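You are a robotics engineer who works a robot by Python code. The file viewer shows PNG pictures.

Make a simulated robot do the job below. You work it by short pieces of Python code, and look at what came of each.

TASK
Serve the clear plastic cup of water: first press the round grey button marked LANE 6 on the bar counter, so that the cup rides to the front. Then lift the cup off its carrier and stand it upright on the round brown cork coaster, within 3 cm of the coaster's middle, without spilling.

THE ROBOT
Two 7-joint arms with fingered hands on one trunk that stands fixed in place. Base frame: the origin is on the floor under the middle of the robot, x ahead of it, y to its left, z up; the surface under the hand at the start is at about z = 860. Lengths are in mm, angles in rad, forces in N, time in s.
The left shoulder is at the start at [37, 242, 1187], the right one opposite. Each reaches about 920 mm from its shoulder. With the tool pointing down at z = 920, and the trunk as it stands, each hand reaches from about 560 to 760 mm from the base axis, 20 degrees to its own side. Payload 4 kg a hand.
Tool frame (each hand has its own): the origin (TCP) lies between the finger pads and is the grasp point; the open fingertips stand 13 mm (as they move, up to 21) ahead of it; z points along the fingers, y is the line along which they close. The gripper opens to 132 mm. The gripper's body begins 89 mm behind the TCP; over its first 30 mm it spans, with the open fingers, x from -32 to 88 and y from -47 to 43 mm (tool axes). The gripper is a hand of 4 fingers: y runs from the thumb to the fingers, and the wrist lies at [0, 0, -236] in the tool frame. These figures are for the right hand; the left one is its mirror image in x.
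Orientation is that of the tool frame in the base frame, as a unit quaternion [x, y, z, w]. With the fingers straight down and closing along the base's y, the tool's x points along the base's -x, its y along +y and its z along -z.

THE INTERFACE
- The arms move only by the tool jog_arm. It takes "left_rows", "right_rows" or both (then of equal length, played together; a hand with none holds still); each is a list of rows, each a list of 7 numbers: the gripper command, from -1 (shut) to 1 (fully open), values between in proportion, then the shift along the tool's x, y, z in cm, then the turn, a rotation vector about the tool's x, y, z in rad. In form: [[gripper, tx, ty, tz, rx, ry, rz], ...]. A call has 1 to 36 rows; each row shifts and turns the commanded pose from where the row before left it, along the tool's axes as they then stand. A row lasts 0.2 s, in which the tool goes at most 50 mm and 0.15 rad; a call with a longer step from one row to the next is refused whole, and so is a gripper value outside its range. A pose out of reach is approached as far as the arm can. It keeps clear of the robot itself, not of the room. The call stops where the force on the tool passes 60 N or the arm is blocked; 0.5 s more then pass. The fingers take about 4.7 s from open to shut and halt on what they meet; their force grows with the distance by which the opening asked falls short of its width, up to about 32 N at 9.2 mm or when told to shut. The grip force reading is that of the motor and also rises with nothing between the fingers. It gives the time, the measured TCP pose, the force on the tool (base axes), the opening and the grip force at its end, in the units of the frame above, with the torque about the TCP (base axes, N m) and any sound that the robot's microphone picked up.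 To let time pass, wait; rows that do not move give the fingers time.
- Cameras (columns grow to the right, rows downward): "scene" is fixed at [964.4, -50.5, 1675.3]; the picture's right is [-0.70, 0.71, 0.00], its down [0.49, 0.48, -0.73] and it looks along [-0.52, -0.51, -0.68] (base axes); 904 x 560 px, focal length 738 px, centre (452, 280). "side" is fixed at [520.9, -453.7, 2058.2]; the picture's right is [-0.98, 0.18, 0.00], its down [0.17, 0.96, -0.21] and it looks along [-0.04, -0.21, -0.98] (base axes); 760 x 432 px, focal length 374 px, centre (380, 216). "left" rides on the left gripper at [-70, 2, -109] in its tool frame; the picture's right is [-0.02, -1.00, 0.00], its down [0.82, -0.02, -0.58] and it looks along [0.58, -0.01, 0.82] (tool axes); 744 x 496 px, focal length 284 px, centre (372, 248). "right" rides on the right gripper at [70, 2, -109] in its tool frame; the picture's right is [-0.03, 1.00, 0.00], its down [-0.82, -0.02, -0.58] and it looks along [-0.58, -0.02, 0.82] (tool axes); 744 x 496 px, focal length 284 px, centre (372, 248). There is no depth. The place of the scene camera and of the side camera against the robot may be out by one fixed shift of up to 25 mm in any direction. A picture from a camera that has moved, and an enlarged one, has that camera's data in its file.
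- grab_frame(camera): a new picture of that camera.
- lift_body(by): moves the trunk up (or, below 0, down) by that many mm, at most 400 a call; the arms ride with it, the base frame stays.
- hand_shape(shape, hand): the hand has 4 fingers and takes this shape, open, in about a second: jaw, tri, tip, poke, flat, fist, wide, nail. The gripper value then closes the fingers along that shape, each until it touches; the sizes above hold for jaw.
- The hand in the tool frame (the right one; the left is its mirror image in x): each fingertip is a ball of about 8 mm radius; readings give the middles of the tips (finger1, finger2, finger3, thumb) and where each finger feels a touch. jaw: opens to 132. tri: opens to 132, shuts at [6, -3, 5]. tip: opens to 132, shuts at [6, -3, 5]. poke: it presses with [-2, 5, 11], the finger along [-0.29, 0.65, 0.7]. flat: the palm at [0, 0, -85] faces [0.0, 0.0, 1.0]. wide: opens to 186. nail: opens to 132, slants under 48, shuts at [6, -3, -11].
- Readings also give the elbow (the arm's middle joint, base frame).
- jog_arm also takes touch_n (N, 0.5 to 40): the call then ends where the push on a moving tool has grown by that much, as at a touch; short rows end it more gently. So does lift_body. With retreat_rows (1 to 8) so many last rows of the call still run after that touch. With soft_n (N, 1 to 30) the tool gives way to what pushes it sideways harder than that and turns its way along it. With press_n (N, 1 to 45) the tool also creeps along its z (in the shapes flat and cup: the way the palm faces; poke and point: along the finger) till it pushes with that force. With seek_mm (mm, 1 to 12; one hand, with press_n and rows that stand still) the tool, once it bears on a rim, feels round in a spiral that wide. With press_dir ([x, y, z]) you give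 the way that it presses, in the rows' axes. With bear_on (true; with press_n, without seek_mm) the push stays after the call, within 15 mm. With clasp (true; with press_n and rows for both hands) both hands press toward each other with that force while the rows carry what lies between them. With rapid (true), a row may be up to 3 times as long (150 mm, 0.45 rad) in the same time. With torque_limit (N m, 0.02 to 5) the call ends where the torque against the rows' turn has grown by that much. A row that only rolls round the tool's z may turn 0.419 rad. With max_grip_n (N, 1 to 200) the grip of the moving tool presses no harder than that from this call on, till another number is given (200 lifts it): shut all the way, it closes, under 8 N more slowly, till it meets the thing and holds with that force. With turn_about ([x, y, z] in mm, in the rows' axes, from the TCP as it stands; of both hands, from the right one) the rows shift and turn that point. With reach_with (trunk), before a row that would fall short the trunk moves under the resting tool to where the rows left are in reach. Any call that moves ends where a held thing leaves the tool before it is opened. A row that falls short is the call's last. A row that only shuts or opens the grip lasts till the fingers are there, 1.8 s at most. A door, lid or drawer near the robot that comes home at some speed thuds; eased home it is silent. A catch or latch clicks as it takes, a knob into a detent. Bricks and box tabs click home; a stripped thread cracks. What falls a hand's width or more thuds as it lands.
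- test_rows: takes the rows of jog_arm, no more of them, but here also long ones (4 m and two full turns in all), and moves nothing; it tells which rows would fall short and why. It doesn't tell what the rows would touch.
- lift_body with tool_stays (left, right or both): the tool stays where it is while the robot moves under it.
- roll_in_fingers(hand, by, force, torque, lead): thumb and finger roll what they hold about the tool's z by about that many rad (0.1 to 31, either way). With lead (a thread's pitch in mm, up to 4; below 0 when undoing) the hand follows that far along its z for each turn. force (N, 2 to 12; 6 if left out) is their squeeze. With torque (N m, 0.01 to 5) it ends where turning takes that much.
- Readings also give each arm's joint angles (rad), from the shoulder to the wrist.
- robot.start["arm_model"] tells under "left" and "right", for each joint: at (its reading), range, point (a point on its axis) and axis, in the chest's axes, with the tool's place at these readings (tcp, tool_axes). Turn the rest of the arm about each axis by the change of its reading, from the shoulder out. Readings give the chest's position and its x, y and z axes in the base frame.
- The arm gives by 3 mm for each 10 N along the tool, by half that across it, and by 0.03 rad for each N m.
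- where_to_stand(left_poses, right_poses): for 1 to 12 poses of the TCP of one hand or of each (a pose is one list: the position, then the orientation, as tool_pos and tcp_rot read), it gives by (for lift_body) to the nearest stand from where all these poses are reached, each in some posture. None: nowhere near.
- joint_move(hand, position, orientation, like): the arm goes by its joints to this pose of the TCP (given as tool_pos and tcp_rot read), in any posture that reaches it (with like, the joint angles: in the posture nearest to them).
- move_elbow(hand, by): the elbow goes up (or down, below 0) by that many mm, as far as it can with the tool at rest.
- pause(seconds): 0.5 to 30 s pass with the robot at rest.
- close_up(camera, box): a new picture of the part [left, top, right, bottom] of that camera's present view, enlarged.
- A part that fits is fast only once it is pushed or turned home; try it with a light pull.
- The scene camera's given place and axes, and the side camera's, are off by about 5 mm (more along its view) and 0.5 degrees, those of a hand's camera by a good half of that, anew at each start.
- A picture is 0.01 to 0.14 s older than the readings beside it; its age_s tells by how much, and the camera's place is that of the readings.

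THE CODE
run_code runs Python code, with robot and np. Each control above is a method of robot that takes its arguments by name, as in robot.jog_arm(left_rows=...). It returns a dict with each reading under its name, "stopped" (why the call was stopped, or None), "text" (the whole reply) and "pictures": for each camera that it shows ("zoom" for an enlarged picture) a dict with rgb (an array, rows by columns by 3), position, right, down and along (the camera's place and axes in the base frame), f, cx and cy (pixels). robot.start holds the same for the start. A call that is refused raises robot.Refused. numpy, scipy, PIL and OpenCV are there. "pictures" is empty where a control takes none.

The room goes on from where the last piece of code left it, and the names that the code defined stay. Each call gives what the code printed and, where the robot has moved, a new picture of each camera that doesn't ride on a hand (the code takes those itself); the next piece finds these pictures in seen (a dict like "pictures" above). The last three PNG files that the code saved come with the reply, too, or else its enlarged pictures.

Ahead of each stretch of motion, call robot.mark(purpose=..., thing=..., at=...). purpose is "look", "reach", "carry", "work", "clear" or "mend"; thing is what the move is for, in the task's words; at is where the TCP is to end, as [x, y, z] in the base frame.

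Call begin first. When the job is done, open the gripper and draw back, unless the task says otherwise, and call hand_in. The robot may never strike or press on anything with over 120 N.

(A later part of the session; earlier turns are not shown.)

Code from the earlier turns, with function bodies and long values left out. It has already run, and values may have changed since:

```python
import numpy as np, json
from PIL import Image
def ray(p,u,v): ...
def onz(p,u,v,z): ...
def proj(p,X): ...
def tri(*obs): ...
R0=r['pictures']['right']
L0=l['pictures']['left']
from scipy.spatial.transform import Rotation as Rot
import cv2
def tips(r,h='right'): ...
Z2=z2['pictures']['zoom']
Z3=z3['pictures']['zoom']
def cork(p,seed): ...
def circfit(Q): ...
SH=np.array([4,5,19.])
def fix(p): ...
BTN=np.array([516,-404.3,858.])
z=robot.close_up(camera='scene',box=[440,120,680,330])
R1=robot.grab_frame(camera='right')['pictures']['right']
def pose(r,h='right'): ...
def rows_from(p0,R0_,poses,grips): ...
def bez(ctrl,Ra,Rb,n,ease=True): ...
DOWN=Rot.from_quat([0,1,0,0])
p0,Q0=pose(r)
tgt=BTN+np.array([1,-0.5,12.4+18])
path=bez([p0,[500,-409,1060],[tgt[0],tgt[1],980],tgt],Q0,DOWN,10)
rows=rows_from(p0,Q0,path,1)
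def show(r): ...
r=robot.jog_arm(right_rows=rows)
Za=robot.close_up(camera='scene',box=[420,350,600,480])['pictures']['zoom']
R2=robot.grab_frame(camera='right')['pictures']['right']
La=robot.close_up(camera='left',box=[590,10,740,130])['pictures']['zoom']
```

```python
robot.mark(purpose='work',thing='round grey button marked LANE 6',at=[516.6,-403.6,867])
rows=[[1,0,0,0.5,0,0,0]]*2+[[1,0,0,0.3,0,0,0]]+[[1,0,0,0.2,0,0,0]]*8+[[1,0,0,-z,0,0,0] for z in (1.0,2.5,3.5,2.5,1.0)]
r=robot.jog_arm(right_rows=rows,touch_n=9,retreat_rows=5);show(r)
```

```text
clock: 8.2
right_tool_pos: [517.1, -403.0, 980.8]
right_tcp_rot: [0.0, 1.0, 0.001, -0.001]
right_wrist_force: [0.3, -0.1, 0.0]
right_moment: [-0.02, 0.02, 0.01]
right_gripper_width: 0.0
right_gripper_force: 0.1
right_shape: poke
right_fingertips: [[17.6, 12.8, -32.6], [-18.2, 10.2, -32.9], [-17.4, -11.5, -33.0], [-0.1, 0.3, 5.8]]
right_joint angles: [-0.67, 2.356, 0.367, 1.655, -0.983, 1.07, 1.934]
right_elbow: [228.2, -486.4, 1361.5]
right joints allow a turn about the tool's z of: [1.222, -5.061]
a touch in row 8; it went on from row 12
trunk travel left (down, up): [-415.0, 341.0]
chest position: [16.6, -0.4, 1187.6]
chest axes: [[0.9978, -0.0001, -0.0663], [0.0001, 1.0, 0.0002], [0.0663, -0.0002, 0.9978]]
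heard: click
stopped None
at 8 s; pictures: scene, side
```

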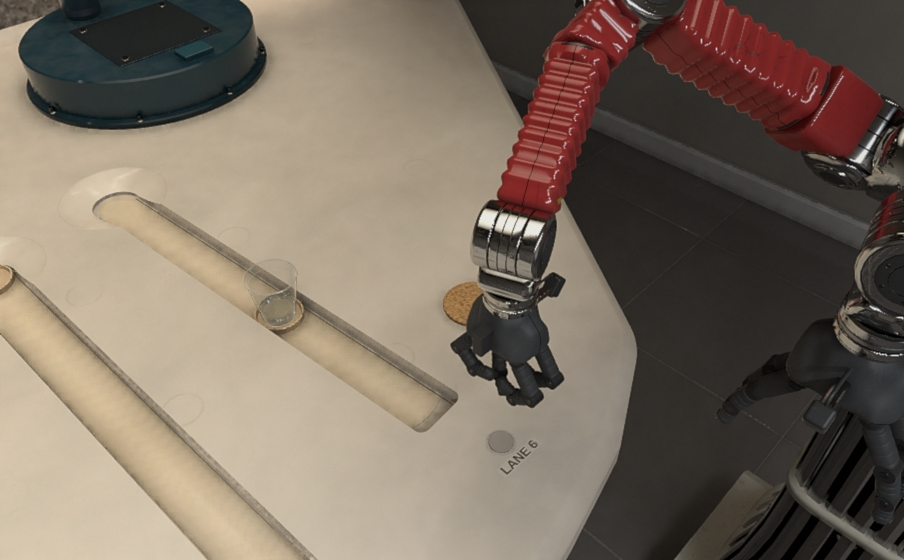

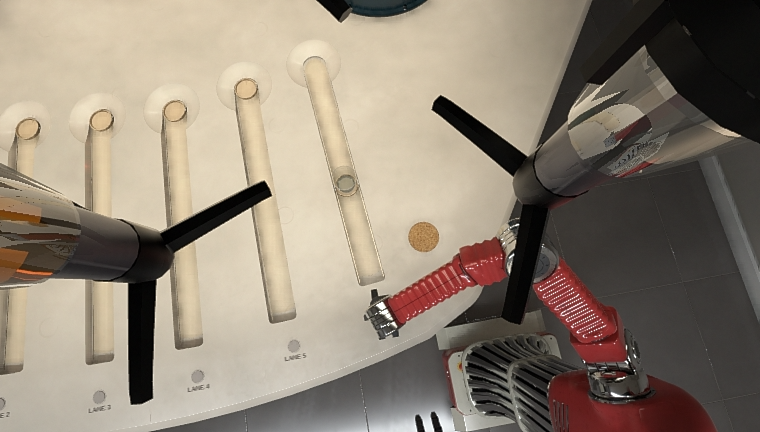

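```python
robot.mark(purpose='reach',thing='clear plastic cup of water',at=[542,-540,895])
r=robot.hand_shape(shape='jaw',hand='right');show(r)
Za=robot.close_up(camera='scene',box=[340,310,500,440])['pictures']['zoom']
Image.fromarray(Za['rgb']).save('h.png')
Zb=robot.close_up(camera='side',box=[310,225,430,300])['pictures']['zoom']
Image.fromarray(Zb['rgb']).save('l0.png')
R3=robot.grab_frame(camera='right')['pictures']['right']
Image.fromarray(R3['rgb']).resize((1488,992),Image.LANCZOS).save('r0.png')
```

```text
clock: 9.4
right_tool_pos: [517.3, -403.1, 980.4]
right_tcp_rot: [0.0, 1.0, 0.001, -0.001]
right_wrist_force: [0.3, -0.5, 0.1]
right_moment: [-0.02, -0.02, -0.02]
right_gripper_width: 129.3
right_gripper_force: 0.2
right_shape: jaw
right_fingertips: [[18.5, 71.1, 5.9], [-17.4, 70.6, 6.0], [-18.0, -71.2, 6.2], [16.2, -73.1, 5.8]]
right_joint angles: [-0.672, 2.356, 0.367, 1.655, -0.983, 1.068, 1.934]
right_elbow: [234.0, -485.1, 1360.5]
trunk travel left (down, up): [-415.0, 341.0]
chest position: [16.7, -0.2, 1187.5]
chest axes: [[0.9978, 0.0, -0.0664], [0.0, 1.0, 0.0001], [0.0664, -0.0001, 0.9978]]
stopped None
at 10 s; pictures: scene, side, h.png, l0.png, r0.png
```

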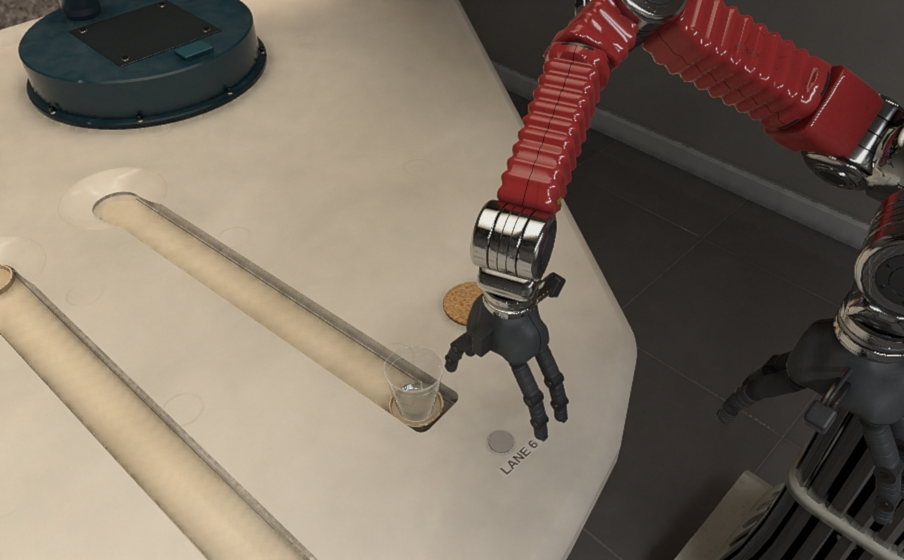

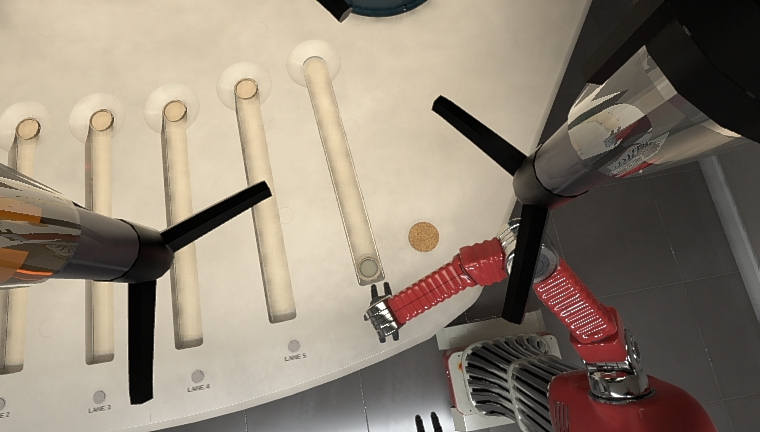

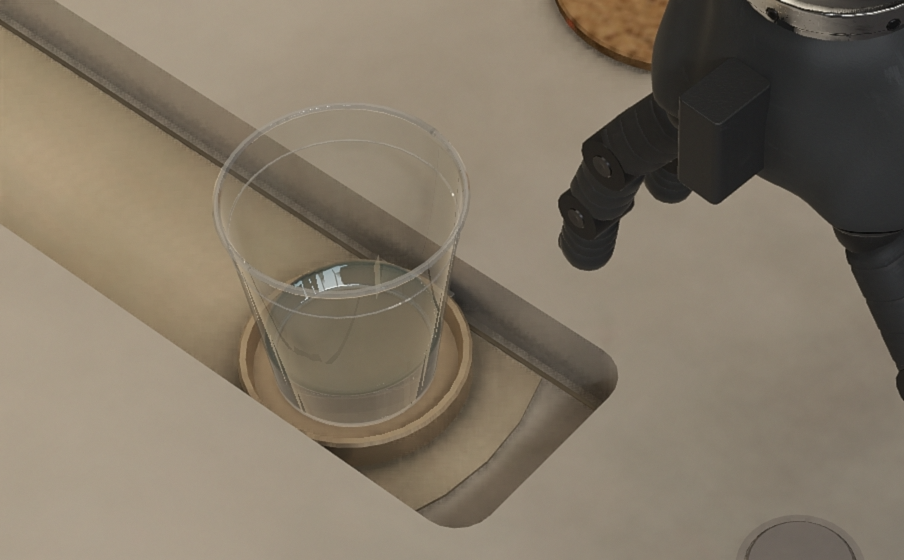

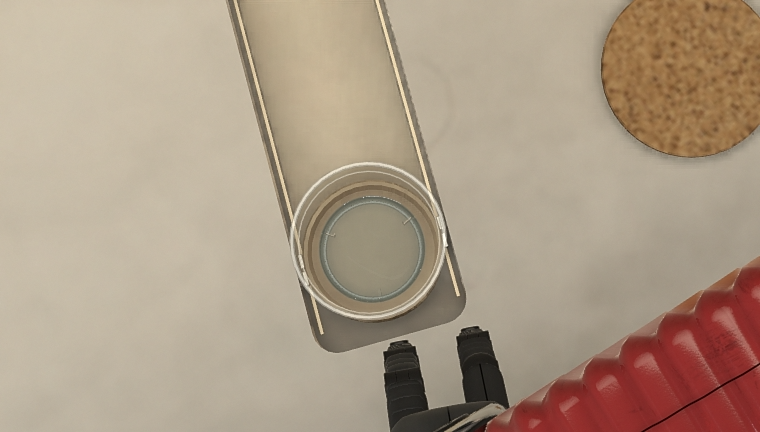

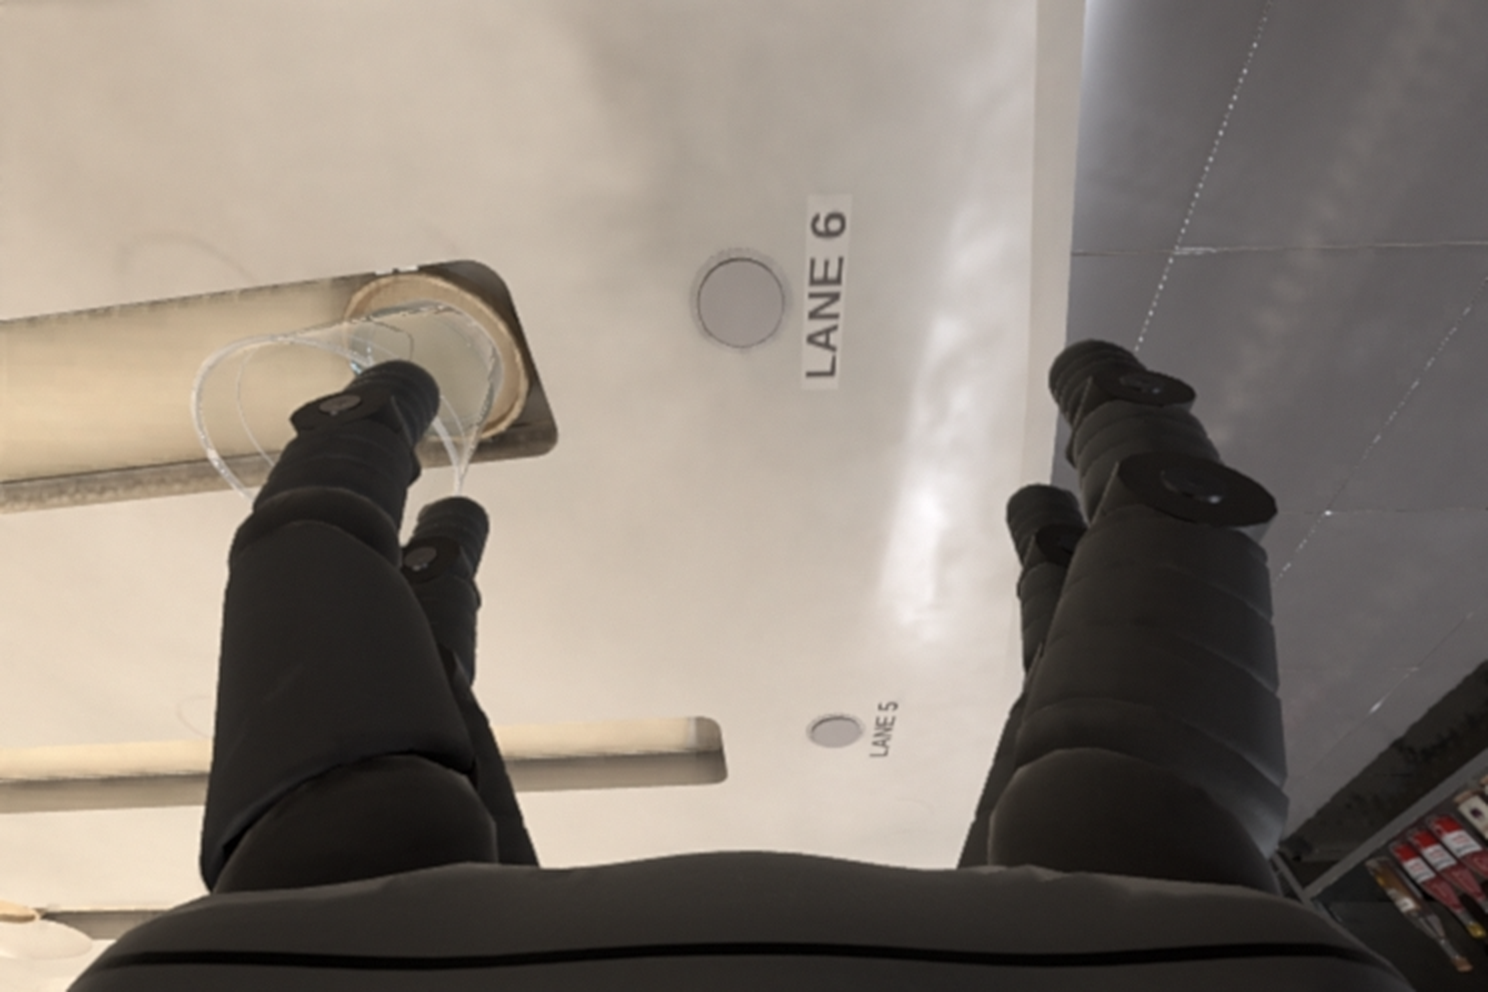

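```python
Za2=robot.close_up(camera='scene',box=[340,310,500,440])['pictures']['zoom']
Zb2=robot.close_up(camera='side',box=[310,225,430,300])['pictures']['zoom']
rr=robot.close_up(camera='right',box=[80,115,300,265]);Rz=rr['pictures']['zoom']
print(rr['text'])
print('btn',tri((R0,794/2,427/2),(R3,741/2,302/2),(L0,1324/2,142/2)),tri((R0,794/2,427/2),(R3,741/2,302/2)))
from scipy.optimize import least_squares
def fitcirc(obs,x0):
    def f(x):
        e=[]
        for p,pts in obs:
            for u,v in pts:
                e.append(np.linalg.norm(onz(p,u,v,x[2])[:2]-x[:2])-x[3])
        return e
    s_=least_squares(f,x0);return s_.x.round(1),np.round(s_.fun,1)
rimS=[(215,205),(255,132),(345,105),(432,130),(467,190),(440,252),(335,294),(250,270)]
rimD=[(292,243),(368,164),(446,240),(370,319)]
rimR=[(x/2,y/2) for x,y in [(196,400),(213,357),(275,338),(345,352),(445,425),(462,470),(215,460),(245,495)]]
print(fitcirc([(fix(Za),rimS),(fix(Zb),rimD)],[540,-540,915,40]))
print(fitcirc([(fix(Za),rimS),(fix(Zb),rimD),(R3,rimR)],[540,-540,915,40]))
print(fitcirc([(fix(Zb),rimD),(R3,rimR)],[540,-540,915,40]))
```

```text
3.31 times; it has an f, cx and cy of its own
btn (array([ 516.71680655, -404.02680967,  856.8656003 ]), [np.float64(0.6281737870215847), np.float64(1.8367702894060587), np.float64(2.293683399595772)]) (array([ 515.15535725, -403.61404144,  857.88331526]), [np.float64(0.7291849176500073), np.float64(0.7291849176498107)])
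(array([ 554.5, -551.8,  949.6,   39.8]), array([ 5.4,  4.4, -0.7, -5.2, -7.2, -6.3, -0.6,  3.8, -9.8, -6.3, 12.4,
       10.1]))
(array([ 545.2, -553.6,  921.9,   42.2]), array([ 13.8,  20.1,  15.9,   4.7, -10.2, -22.9, -14.5,   1.4,  -1.6,
       -10.8,   1.5,   8.4,  -9.2,  -4.1,   1.3,   5.9,  11.7,  10.9,
       -11.7, -10.7]))
(array([ 545.1, -543.6,  920.6,   41.8]), array([-0.7, -0.3, -0.8, -1.2, -0.1,  0.4, -0.2, -0.3,  1.4,  0.7,  0.3,
        0.6]))
at 10 s; pictures: 026_zoom.png, 027_zoom.png, 028_zoom.png
```

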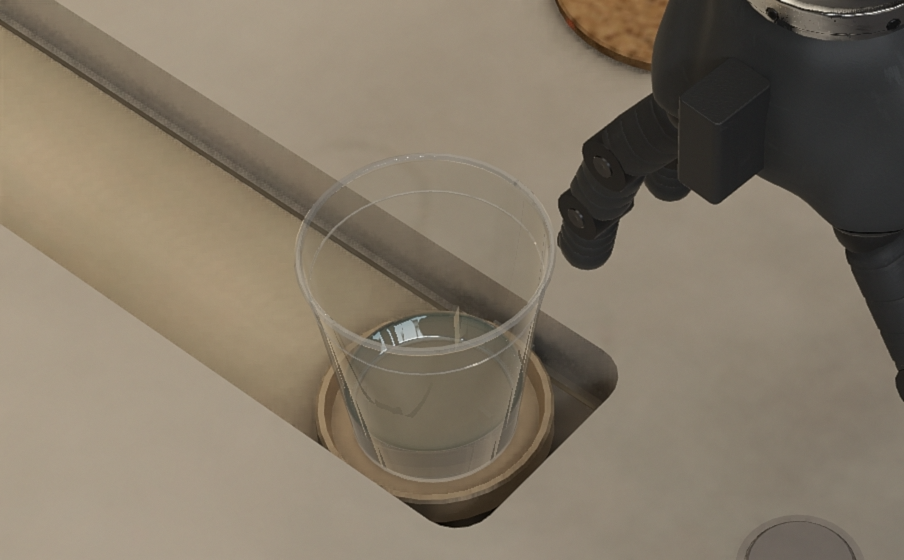

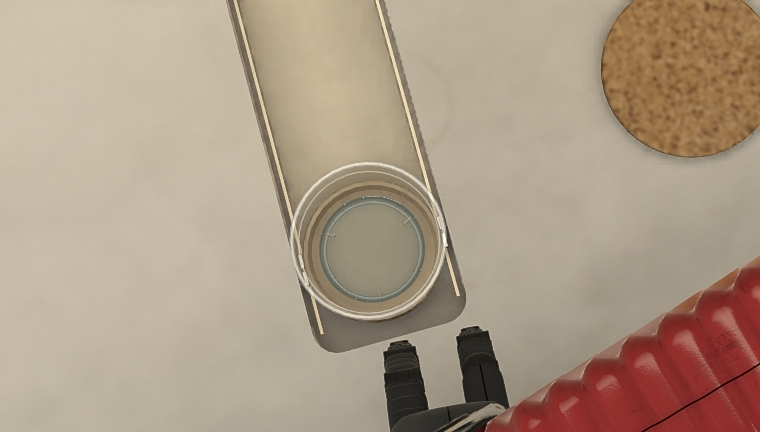

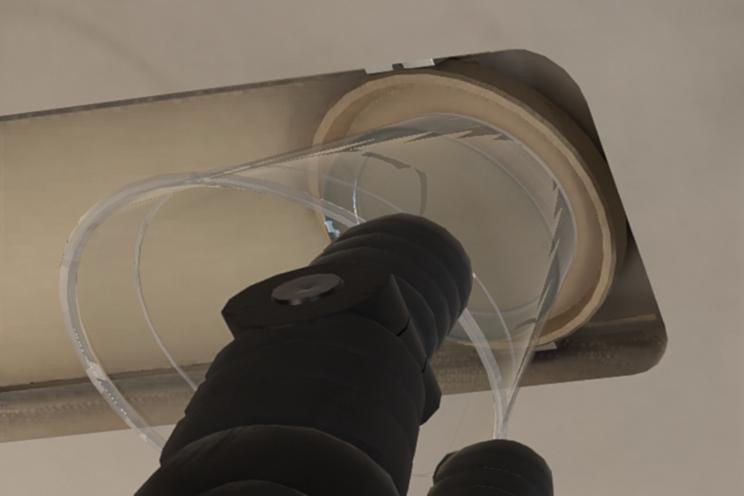

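```python
rimS=[(297,258),(335,185),(425,155),(515,181),(555,248),(525,315),(425,352),(335,325)]
rimRz=[(68,280),(88,222),(150,185),(200,180),(280,191),(345,218),(478,335),(500,410),(95,375),(140,428)]
print(fitcirc([(fix(Za2),rimS),(fix(Zb2),rimD)],[540,-540,915,40]))
print(fitcirc([(fix(Za2),rimS),(fix(Zb2),rimD),(Rz,rimRz)],[540,-540,915,40]))
# scene-only heights, on the cup's axis as this camera sees it
S=fix(Za2)
c,rad,_=circfit(np.array([onz(S,*q,921) for q in rimS]));print(c,rad)
def fit_h(p,pts,c):
    s_=least_squares(lambda x:[np.linalg.norm(onz(p,u,v,x[0])[:2]-c)-x[1] for u,v in pts],[850,30]);return s_.x.round(1),s_.fun.round(1)
print('base',fit_h(S,[(360,448),(385,469),(432,481),(475,472),(505,447)],c))
print('carrier rim outer',fit_h(S,[(319,412),(345,470),(435,503),(510,477),(553,402),(535,355),(335,365)],c))
print('ring',fit_h(S,[(430,191),(345,218),(312,275),(425,374),(365,360),(495,353),(540,270),(510,215)],c))
print('water',fit_h(S,[(432,316),(375,337),(500,340),(350,380),(520,380)],c))
for yaw in (0,-20,-40,20):
    Q=Rot.from_euler('z',yaw,degrees=True)*DOWN
    print(yaw,robot.where_to_stand(right_poses=[[544,-543,900,*Q.as_quat()],[544,-543,970,*Q.as_quat()],[348,-611,930,*Q.as_quat()],[348,-611,1050,*Q.as_quat()]])['text'])
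```

```text
(array([ 542. , -540.7,  922.5,   40.7]), array([-2.3, -1.5, -0.4,  0.9,  2.1,  1.9, -0.2, -2. ,  3.9,  3.1, -3.2,
       -2.2]))
(array([ 542.8, -540.3,  924.5,   40.6]), array([-2.6, -2.3, -1.2,  0.7,  2.6,  2.7,  0.6, -1.6,  3.2,  3.5, -2.3,
       -2.6,  0.1,  0.3,  0. , -0.3, -0.3, -0.6, -0.2, -0.9,  0.7,  0.5]))
[ 539.60944607 -540.05206971] 40.56984619465957
base (array([838.2,  28.1]), array([ 0.3, -0.1,  0. ,  0.2, -0.3]))
carrier rim outer (array([841.4,  38.8]), array([-0.5, -0.3,  0.3, -0.2,  0.7,  0.7, -0.7]))
ring (array([906.9,  37.2]), array([ 0.1,  0.6, -0.2,  0.7,  0. , -0.2, -1.2,  0.1]))
water (array([853.5,  28.2]), array([ 0.2, -0.2,  0.1, -0.6,  0.5]))
0 by: -100.0
-20 by: -100.0
-40 by: -100.0
20 by: -100.0
at 10 s; pictures: scene, side
```

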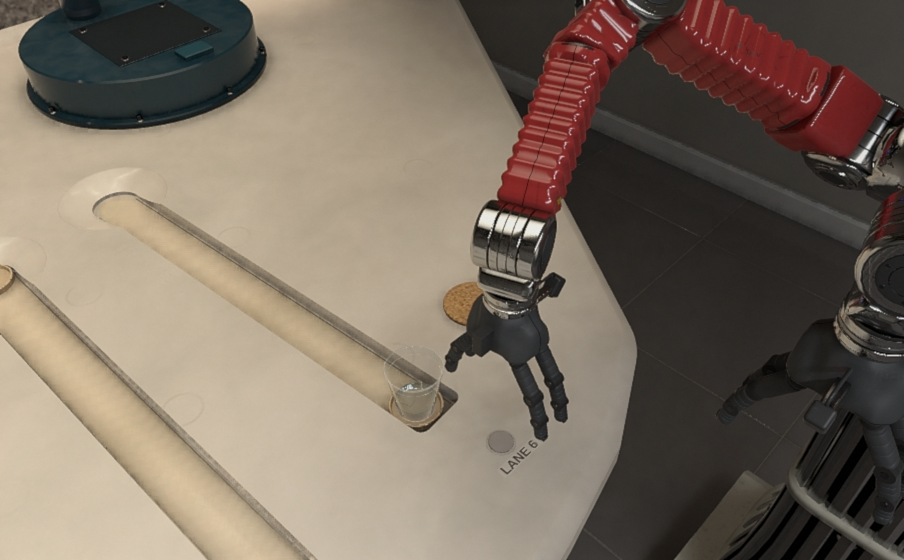

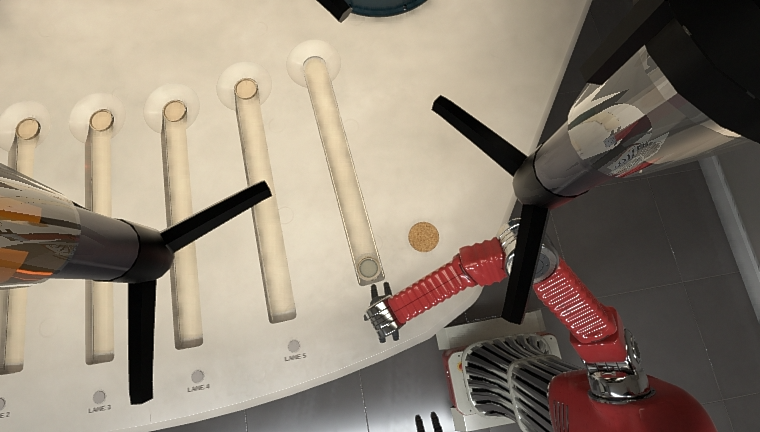

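```python
p0,Q0=pose(r)
for P_ in ([543,-541,900],[543,-541,960],[543,-541,980],[348,-611,930],[348,-611,970],[348,-611,1050]):
    print(P_,robot.where_to_stand(right_poses=[[*P_,0,1,0,0]])['text'])
W=[(np.array(x,float),DOWN) for x in ([543,-541,960],[543,-541,903],[543,-541,960],[348,-611,960],[348,-611,932],[348,-611,1050])]
print(robot.test_rows(right_rows=rows_from(p0,Q0,W,1))['text'])
```

```text
[543, -541, 900] by: -100.0
[543, -541, 960] by: 0.0
[543, -541, 980] by: 0.0
[348, -611, 930] by: 0.0
[348, -611, 970] by: 0.0
[348, -611, 1050] by: 0.0
every row is in reach
right fingertips at the last pose, as now bent (base frame): [[330.0, -538.0, 1044.0], [366.0, -538.0, 1043.0], [366.0, -686.0, 1044.0], [330.0, -686.0, 1044.0]]
at 10 s; pictures: scene, side
```

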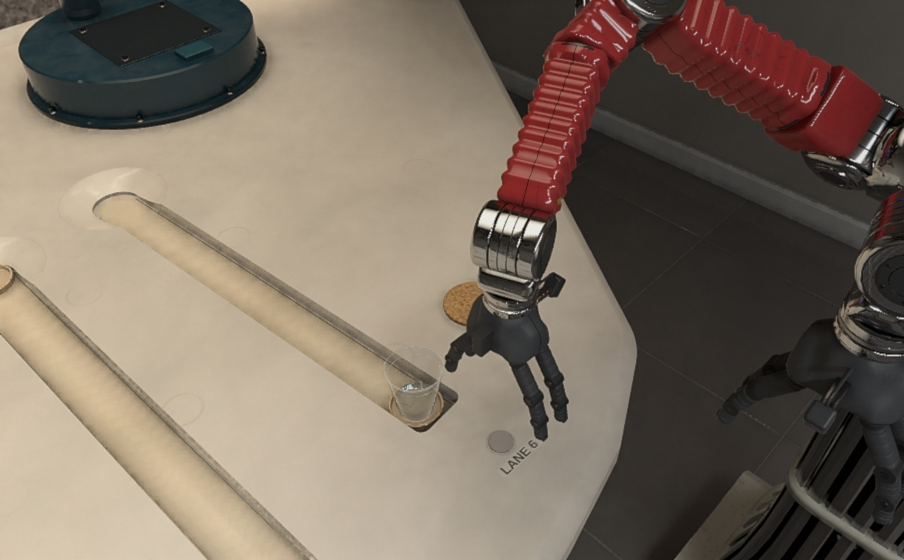

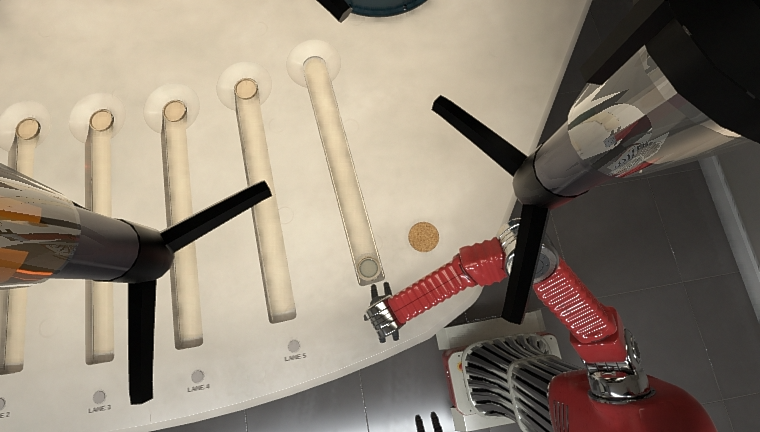

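```python
CUP=np.array([543,-541,923.])
G=np.array([543,-541,909.])
path=bez([p0,[541,-530,985],[544,-546,992],[543,-541,985],[543,-541,960],G],Q0,DOWN,13)
gr=np.r_[np.linspace(0.95,0.62,8),[0.62]*5]
worst=1e9;prev=p0
for (q,_),g in zip(path,gr):
    for t in np.linspace(0,1,6):
        x=prev+(q-prev)*t;y=(g+1)/2*66+8
        for dx in(-18,18):
            for dy in(-y,y):
                for dz in (-13,0,15):
                    tp=x+[dx,dy,dz];worst=min(worst,np.hypot(np.linalg.norm(tp[:2]-CUP[:2])-41,tp[2]-CUP[2])-9)
    prev=q
print('clearance',worst,[q.round().tolist() for q,_ in path])
rows=rows_from(p0,Q0,path,gr)
t=robot.test_rows(right_rows=rows)['text'];print(t)
if worst>10 and 'every row' in t:
    robot.mark(purpose='reach',thing='clear plastic cup of water',at=G.tolist())
    r=robot.jog_arm(right_rows=rows);show(r)
    Za=robot.close_up(camera='scene',box=[340,310,500,440])['pictures']['zoom']
    Image.fromarray(Za['rgb']).save('h.png')
    R4=robot.close_up(camera='right',box=[192,120,552,360])['pictures']['zoom']
    im=cv2.resize(R4['rgb'],None,fx=2,fy=2,interpolation=cv2.INTER_CUBIC)
    for a in np.linspace(0,2*np.pi,24,endpoint=False):
        cv2.circle(im,tuple((proj(R4,CUP+[40.6*np.cos(a),40.6*np.sin(a),0])*2).round().astype(int).tolist()),3,(255,0,0),-1)
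    Image.fromarray(im).save('r0.png')
```

```text
clearance 13.999566332637563 [[518.0, -406.0, 981.0], [520.0, -415.0, 981.0], [522.0, -429.0, 981.0], [526.0, -448.0, 982.0], [530.0, -470.0, 983.0], [534.0, -494.0, 985.0], [539.0, -518.0, 985.0], [543.0, -539.0, 976.0], [543.0, -541.0, 954.0], [543.0, -541.0, 935.0], [543.0, -541.0, 921.0], [543.0, -541.0, 912.0], [543.0, -541.0, 909.0]]
every row is in reach
right fingertips at the last pose, as now bent (base frame): [[525.0, -469.0, 903.0], [561.0, -469.0, 902.0], [561.0, -617.0, 903.0], [525.0, -617.0, 904.0]]
clock: 13.0
right_tool_pos: [543.5, -543.8, 909.9]
right_tcp_rot: [0.0, 1.0, -0.002, 0.002]
right_wrist_force: [0.4, -0.1, -0.7]
right_moment: [0.01, 0.01, 0.0]
right_gripper_width: 106.3
right_gripper_force: 0.0
right_shape: jaw
right_fingertips: [[18.8, 61.2, 5.3], [-17.6, 61.4, 5.8], [-18.1, -60.4, 4.9], [17.7, -62.2, 5.0]]
right_joint angles: [-0.937, 2.257, 0.384, 1.241, -0.934, 1.065, 1.543]
right_elbow: [247.6, -507.8, 1291.9]
right joints allow a turn about the tool's z of: [1.745, -4.538]
trunk travel left (down, up): [-415.0, 341.0]
chest position: [18.2, -0.2, 1187.0]
chest axes: [[0.9978, 0.0001, -0.0668], [-0.0001, 1.0, 0.0], [0.0668, 0.0, 0.9978]]
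stopped None
at 13 s; pictures: scene, side, h.png, r0.png
```

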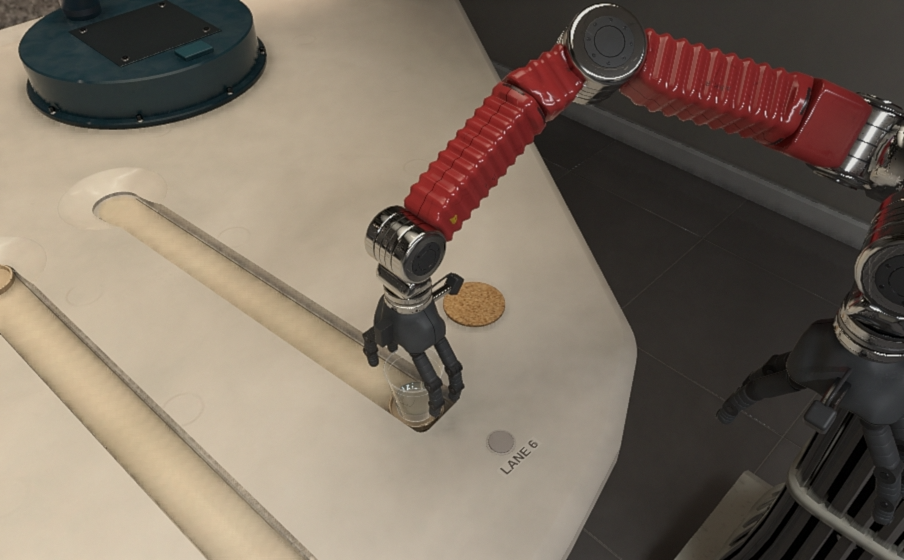

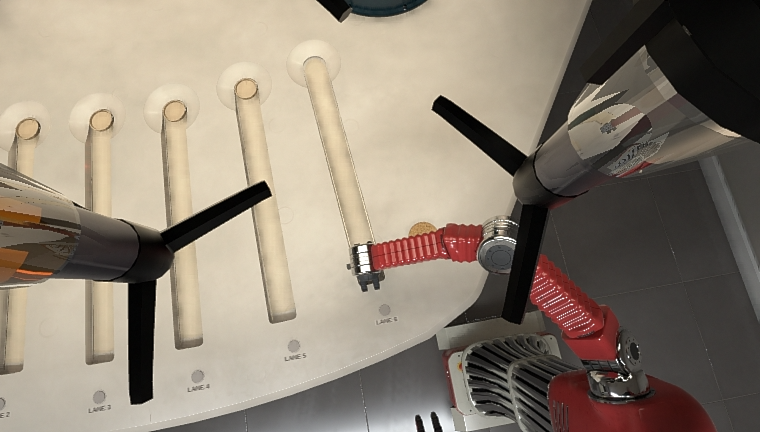

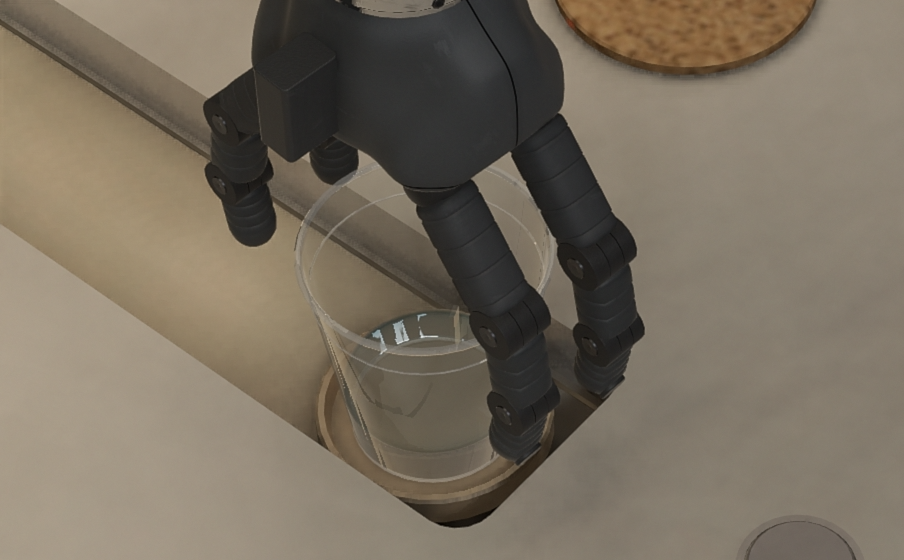

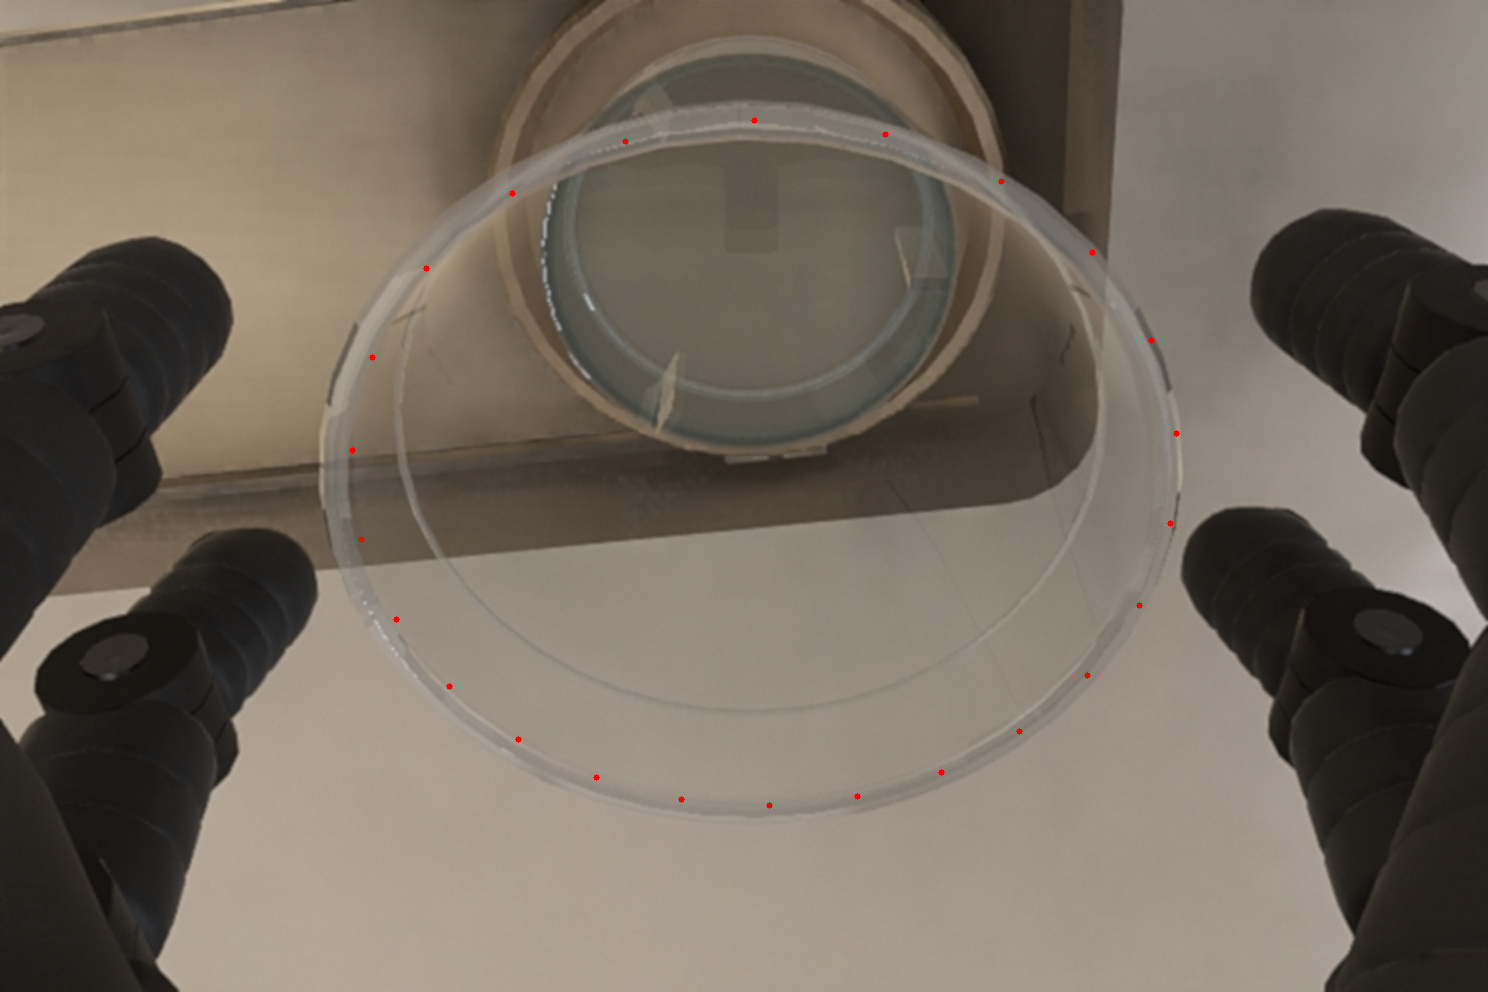

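```python
robot.mark(purpose='reach',thing='clear plastic cup of water',at=[543.5,-543,906])
rows=[[0.45,0,0.03,0.2,0,0,0],[0.3,0,0.03,0.2,0,0,0],[-1,0,0,0,0,0,0],[-1,0,0,0,0,0,0]]
r=robot.jog_arm(right_rows=rows,max_grip_n=6);show(r)
Za=robot.close_up(camera='scene',box=[340,310,500,440])['pictures']['zoom']
R5=robot.close_up(camera='right',box=[192,120,552,360])['pictures']['zoom']
```

```text
clock: 15.7
right_tool_pos: [543.3, -542.1, 904.9]
right_tcp_rot: [0.0, 1.0, -0.002, 0.001]
right_wrist_force: [-0.3, 0.5, -0.6]
right_mean force: [0.28, 0.17, 0.2]
right_moment: [0.0, -0.02, 0.0]
right_gripper_width: 59.6
right_gripper_force: 6.7
right_shape: jaw
right_fingertips: [[18.6, 36.1, 4.3], [-17.8, 35.5, 5.3], [-18.3, -37.5, 5.6], [18.2, -39.0, 5.4]]
right_touch: [[17.0, 29.9, 4.0], [-16.7, 30.0, 3.5], [-16.2, -31.4, 4.7], [16.7, -33.1, 3.2]]
right_joint angles: [-0.946, 2.257, 0.384, 1.244, -0.934, 1.054, 1.546]
right_elbow: [253.0, -509.6, 1285.4]
right joints allow a turn about the tool's z of: [1.745, -4.538]
trunk travel left (down, up): [-415.0, 341.0]
chest position: [18.2, -0.3, 1187.0]
chest axes: [[0.9978, 0.0001, -0.0669], [-0.0001, 1.0, 0.0001], [0.0669, -0.0001, 0.9978]]
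stopped None
at 16 s; pictures: scene, side, 048_zoom.png, 049_zoom.png
```

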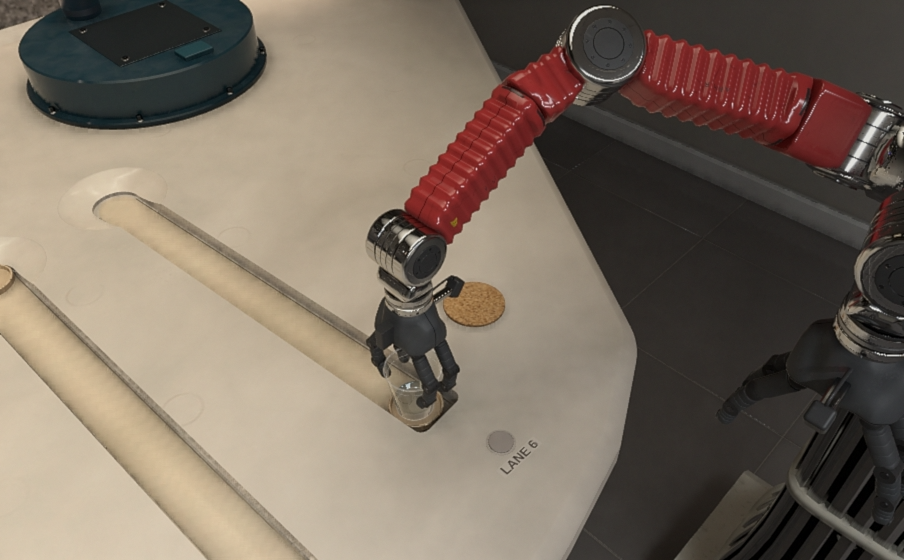

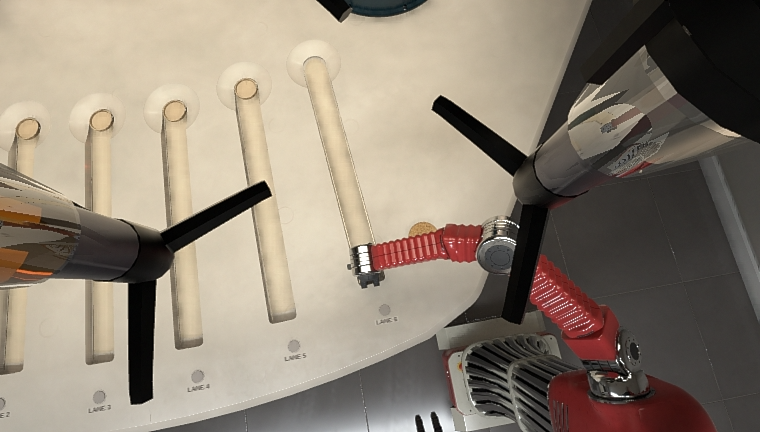

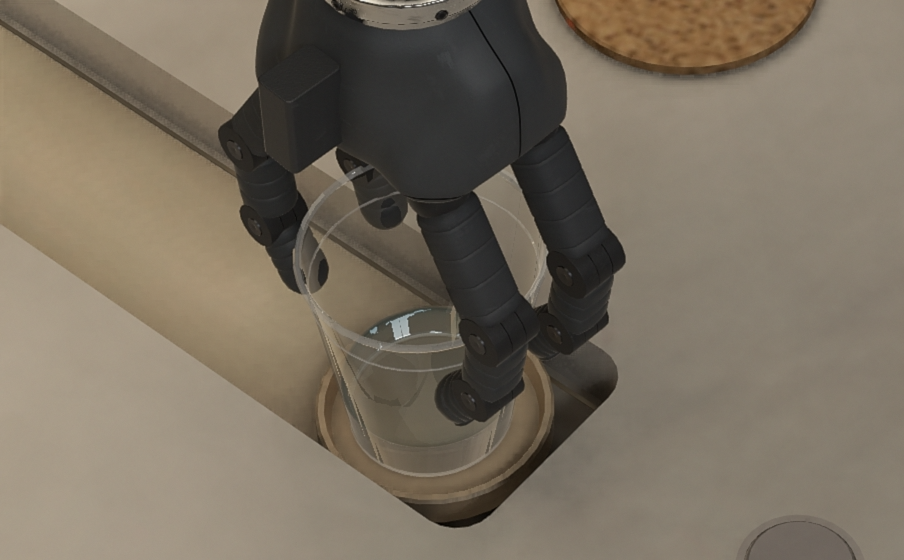

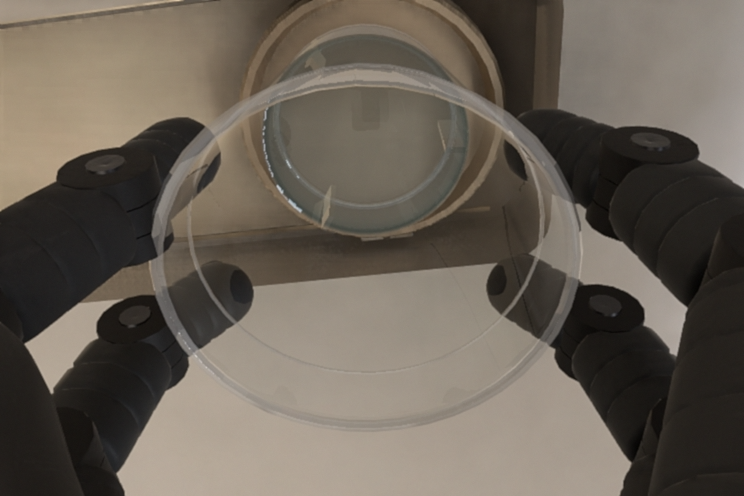

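```python
p0,Q0=pose(r)
E=np.array([348.5,-610.3,948.])
a=p0[:2];b=E[:2]
ctrl=[p0,[*a,950],[*a,985],[*a,1000],[*(a+b)/2,985],[*b,985],[*b,975],E]
path=bez(ctrl,Q0,DOWN,22)
print([q.round().tolist() for q,_ in path])
rows=rows_from(p0,Q0,path,-1)
t=robot.test_rows(right_rows=rows)['text'];print(t)
ok=all(np.linalg.norm(q[:2]-a)<4 for q,_ in path[:11] if q[2]<945)
if ok and 'every row' in t:
    robot.mark(purpose='carry',thing='clear plastic cup of water',at=[348.5,-610.3,933])
    r=robot.jog_arm(right_rows=rows);show(r)
    Zc=robot.close_up(camera='scene',box=[395,220,555,350])['pictures']['zoom']
    R6=robot.close_up(camera='right',box=[192,70,552,350])['pictures']['zoom']
```

```text
[[543.0, -542.0, 906.0], [543.0, -542.0, 911.0], [543.0, -542.0, 918.0], [543.0, -542.0, 927.0], [543.0, -542.0, 939.0], [541.0, -543.0, 954.0], [534.0, -545.0, 968.0], [520.0, -550.0, 978.0], [503.0, -556.0, 983.0], [484.0, -563.0, 985.0], [465.0, -569.0, 986.0], [446.0, -576.0, 986.0], [428.0, -583.0, 984.0], [410.0, -589.0, 983.0], [393.0, -595.0, 981.0], [378.0, -600.0, 978.0], [365.0, -604.0, 974.0], [355.0, -608.0, 968.0], [350.0, -610.0, 961.0], [349.0, -610.0, 954.0], [349.0, -610.0, 949.0], [348.0, -610.0, 948.0]]
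every row is in reach
right fingertips at the last pose, as now bent (base frame): [[330.0, -574.0, 943.0], [366.0, -575.0, 943.0], [366.0, -647.0, 942.0], [330.0, -649.0, 942.0]]
clock: 20.4
right_tool_pos: [348.9, -611.0, 947.5]
right_tcp_rot: [0.0, 1.0, 0.002, 0.0]
right_wrist_force: [1.2, 0.2, -1.0]
right_moment: [0.02, -0.02, 0.03]
right_gripper_width: 59.5
right_gripper_force: 5.7
right_shape: jaw
right_fingertips: [[18.6, 36.1, 4.3], [-17.8, 35.5, 5.3], [-18.3, -37.5, 5.6], [18.2, -39.0, 5.4]]
right_touch: [[16.3, 29.9, 4.0], [-17.2, 30.9, 3.9], [-16.9, -31.9, 4.6], [17.0, -33.7, 4.8]]
right_joint angles: [0.255, 1.934, -0.552, 1.758, -1.255, 1.18, 1.56]
right_elbow: [40.9, -580.0, 1302.9]
right joints allow a turn about the tool's z of: [2.094, -4.538]
trunk travel left (down, up): [-415.0, 341.0]
chest position: [17.9, -0.3, 1187.0]
chest axes: [[0.9978, 0.0, -0.0666], [0.0, 1.0, 0.0001], [0.0666, -0.0001, 0.9978]]
stopped None
at 20 s; pictures: scene, side, 053_zoom.png, 054_zoom.png
```

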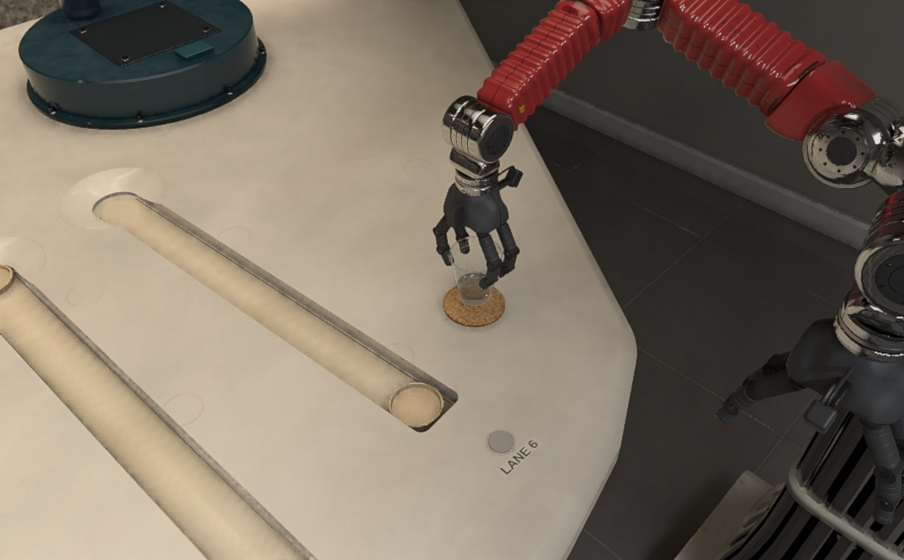

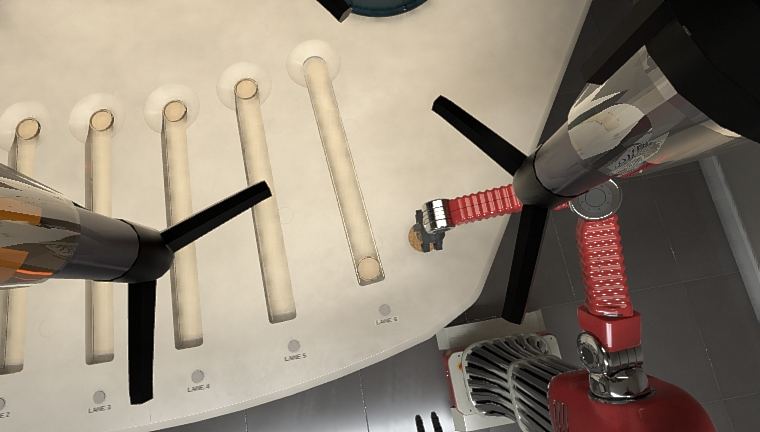

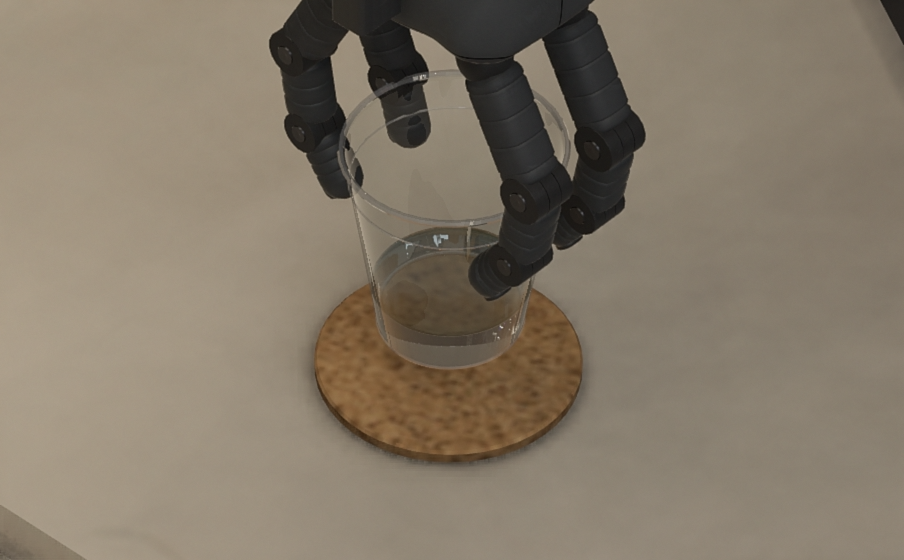

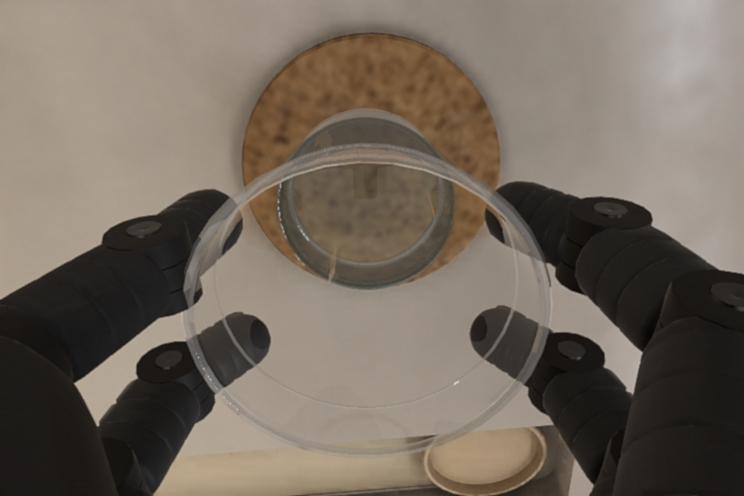

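```python
robot.mark(purpose='carry',thing='clear plastic cup of water',at=[348.8,-610.3,927])
rows=[[-1,0,0.02,z,0,0,0] for z in (0.4,0.4,0.35,0.25)]+[[-1,0,0,0.13,0,0,0]]*11
r=robot.jog_arm(right_rows=rows,touch_n=2.0);show(r)
Zc=robot.close_up(camera='scene',box=[395,220,555,350])['pictures']['zoom']
R6=robot.close_up(camera='right',box=[192,70,552,350])['pictures']['zoom']
```

```text
clock: 22.5
right_tool_pos: [348.3, -609.8, 932.1]
right_tcp_rot: [0.0, 1.0, 0.003, 0.0]
right_wrist_force: [0.0, -0.5, 0.8]
right_moment: [0.03, -0.03, -0.02]
right_gripper_width: 59.5
right_gripper_force: 5.8
right_shape: jaw
right_fingertips: [[18.6, 36.1, 4.3], [-17.8, 35.5, 5.3], [-18.3, -37.5, 5.6], [18.2, -39.0, 5.4]]
right_touch: [[16.7, 29.3, 3.9], [-17.1, 29.8, 4.1], [-16.8, -31.6, 4.3], [17.2, -32.4, 3.8]]
right_joint angles: [0.239, 1.913, -0.562, 1.759, -1.278, 1.152, 1.573]
right_elbow: [45.3, -579.4, 1296.6]
right joints allow a turn about the tool's z of: [2.269, -4.538]
trunk travel left (down, up): [-415.0, 341.0]
chest position: [17.8, -0.2, 1187.0]
chest axes: [[0.9978, 0.0, -0.0666], [0.0, 1.0, 0.0], [0.0666, 0.0, 0.9978]]
stopped in row 8 (right hand): the force on the tool changed by as much as was asked; the commanded pose now lies on the row's line, as far along as the tool got
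stopped stopped in row 8 (right hand): the force on the tool changed by as much as was asked; the commanded pose now lies on the row's line, as far along as the tool got
at 22 s; pictures: scene, side, 057_zoom.png, 058_zoom.png
```

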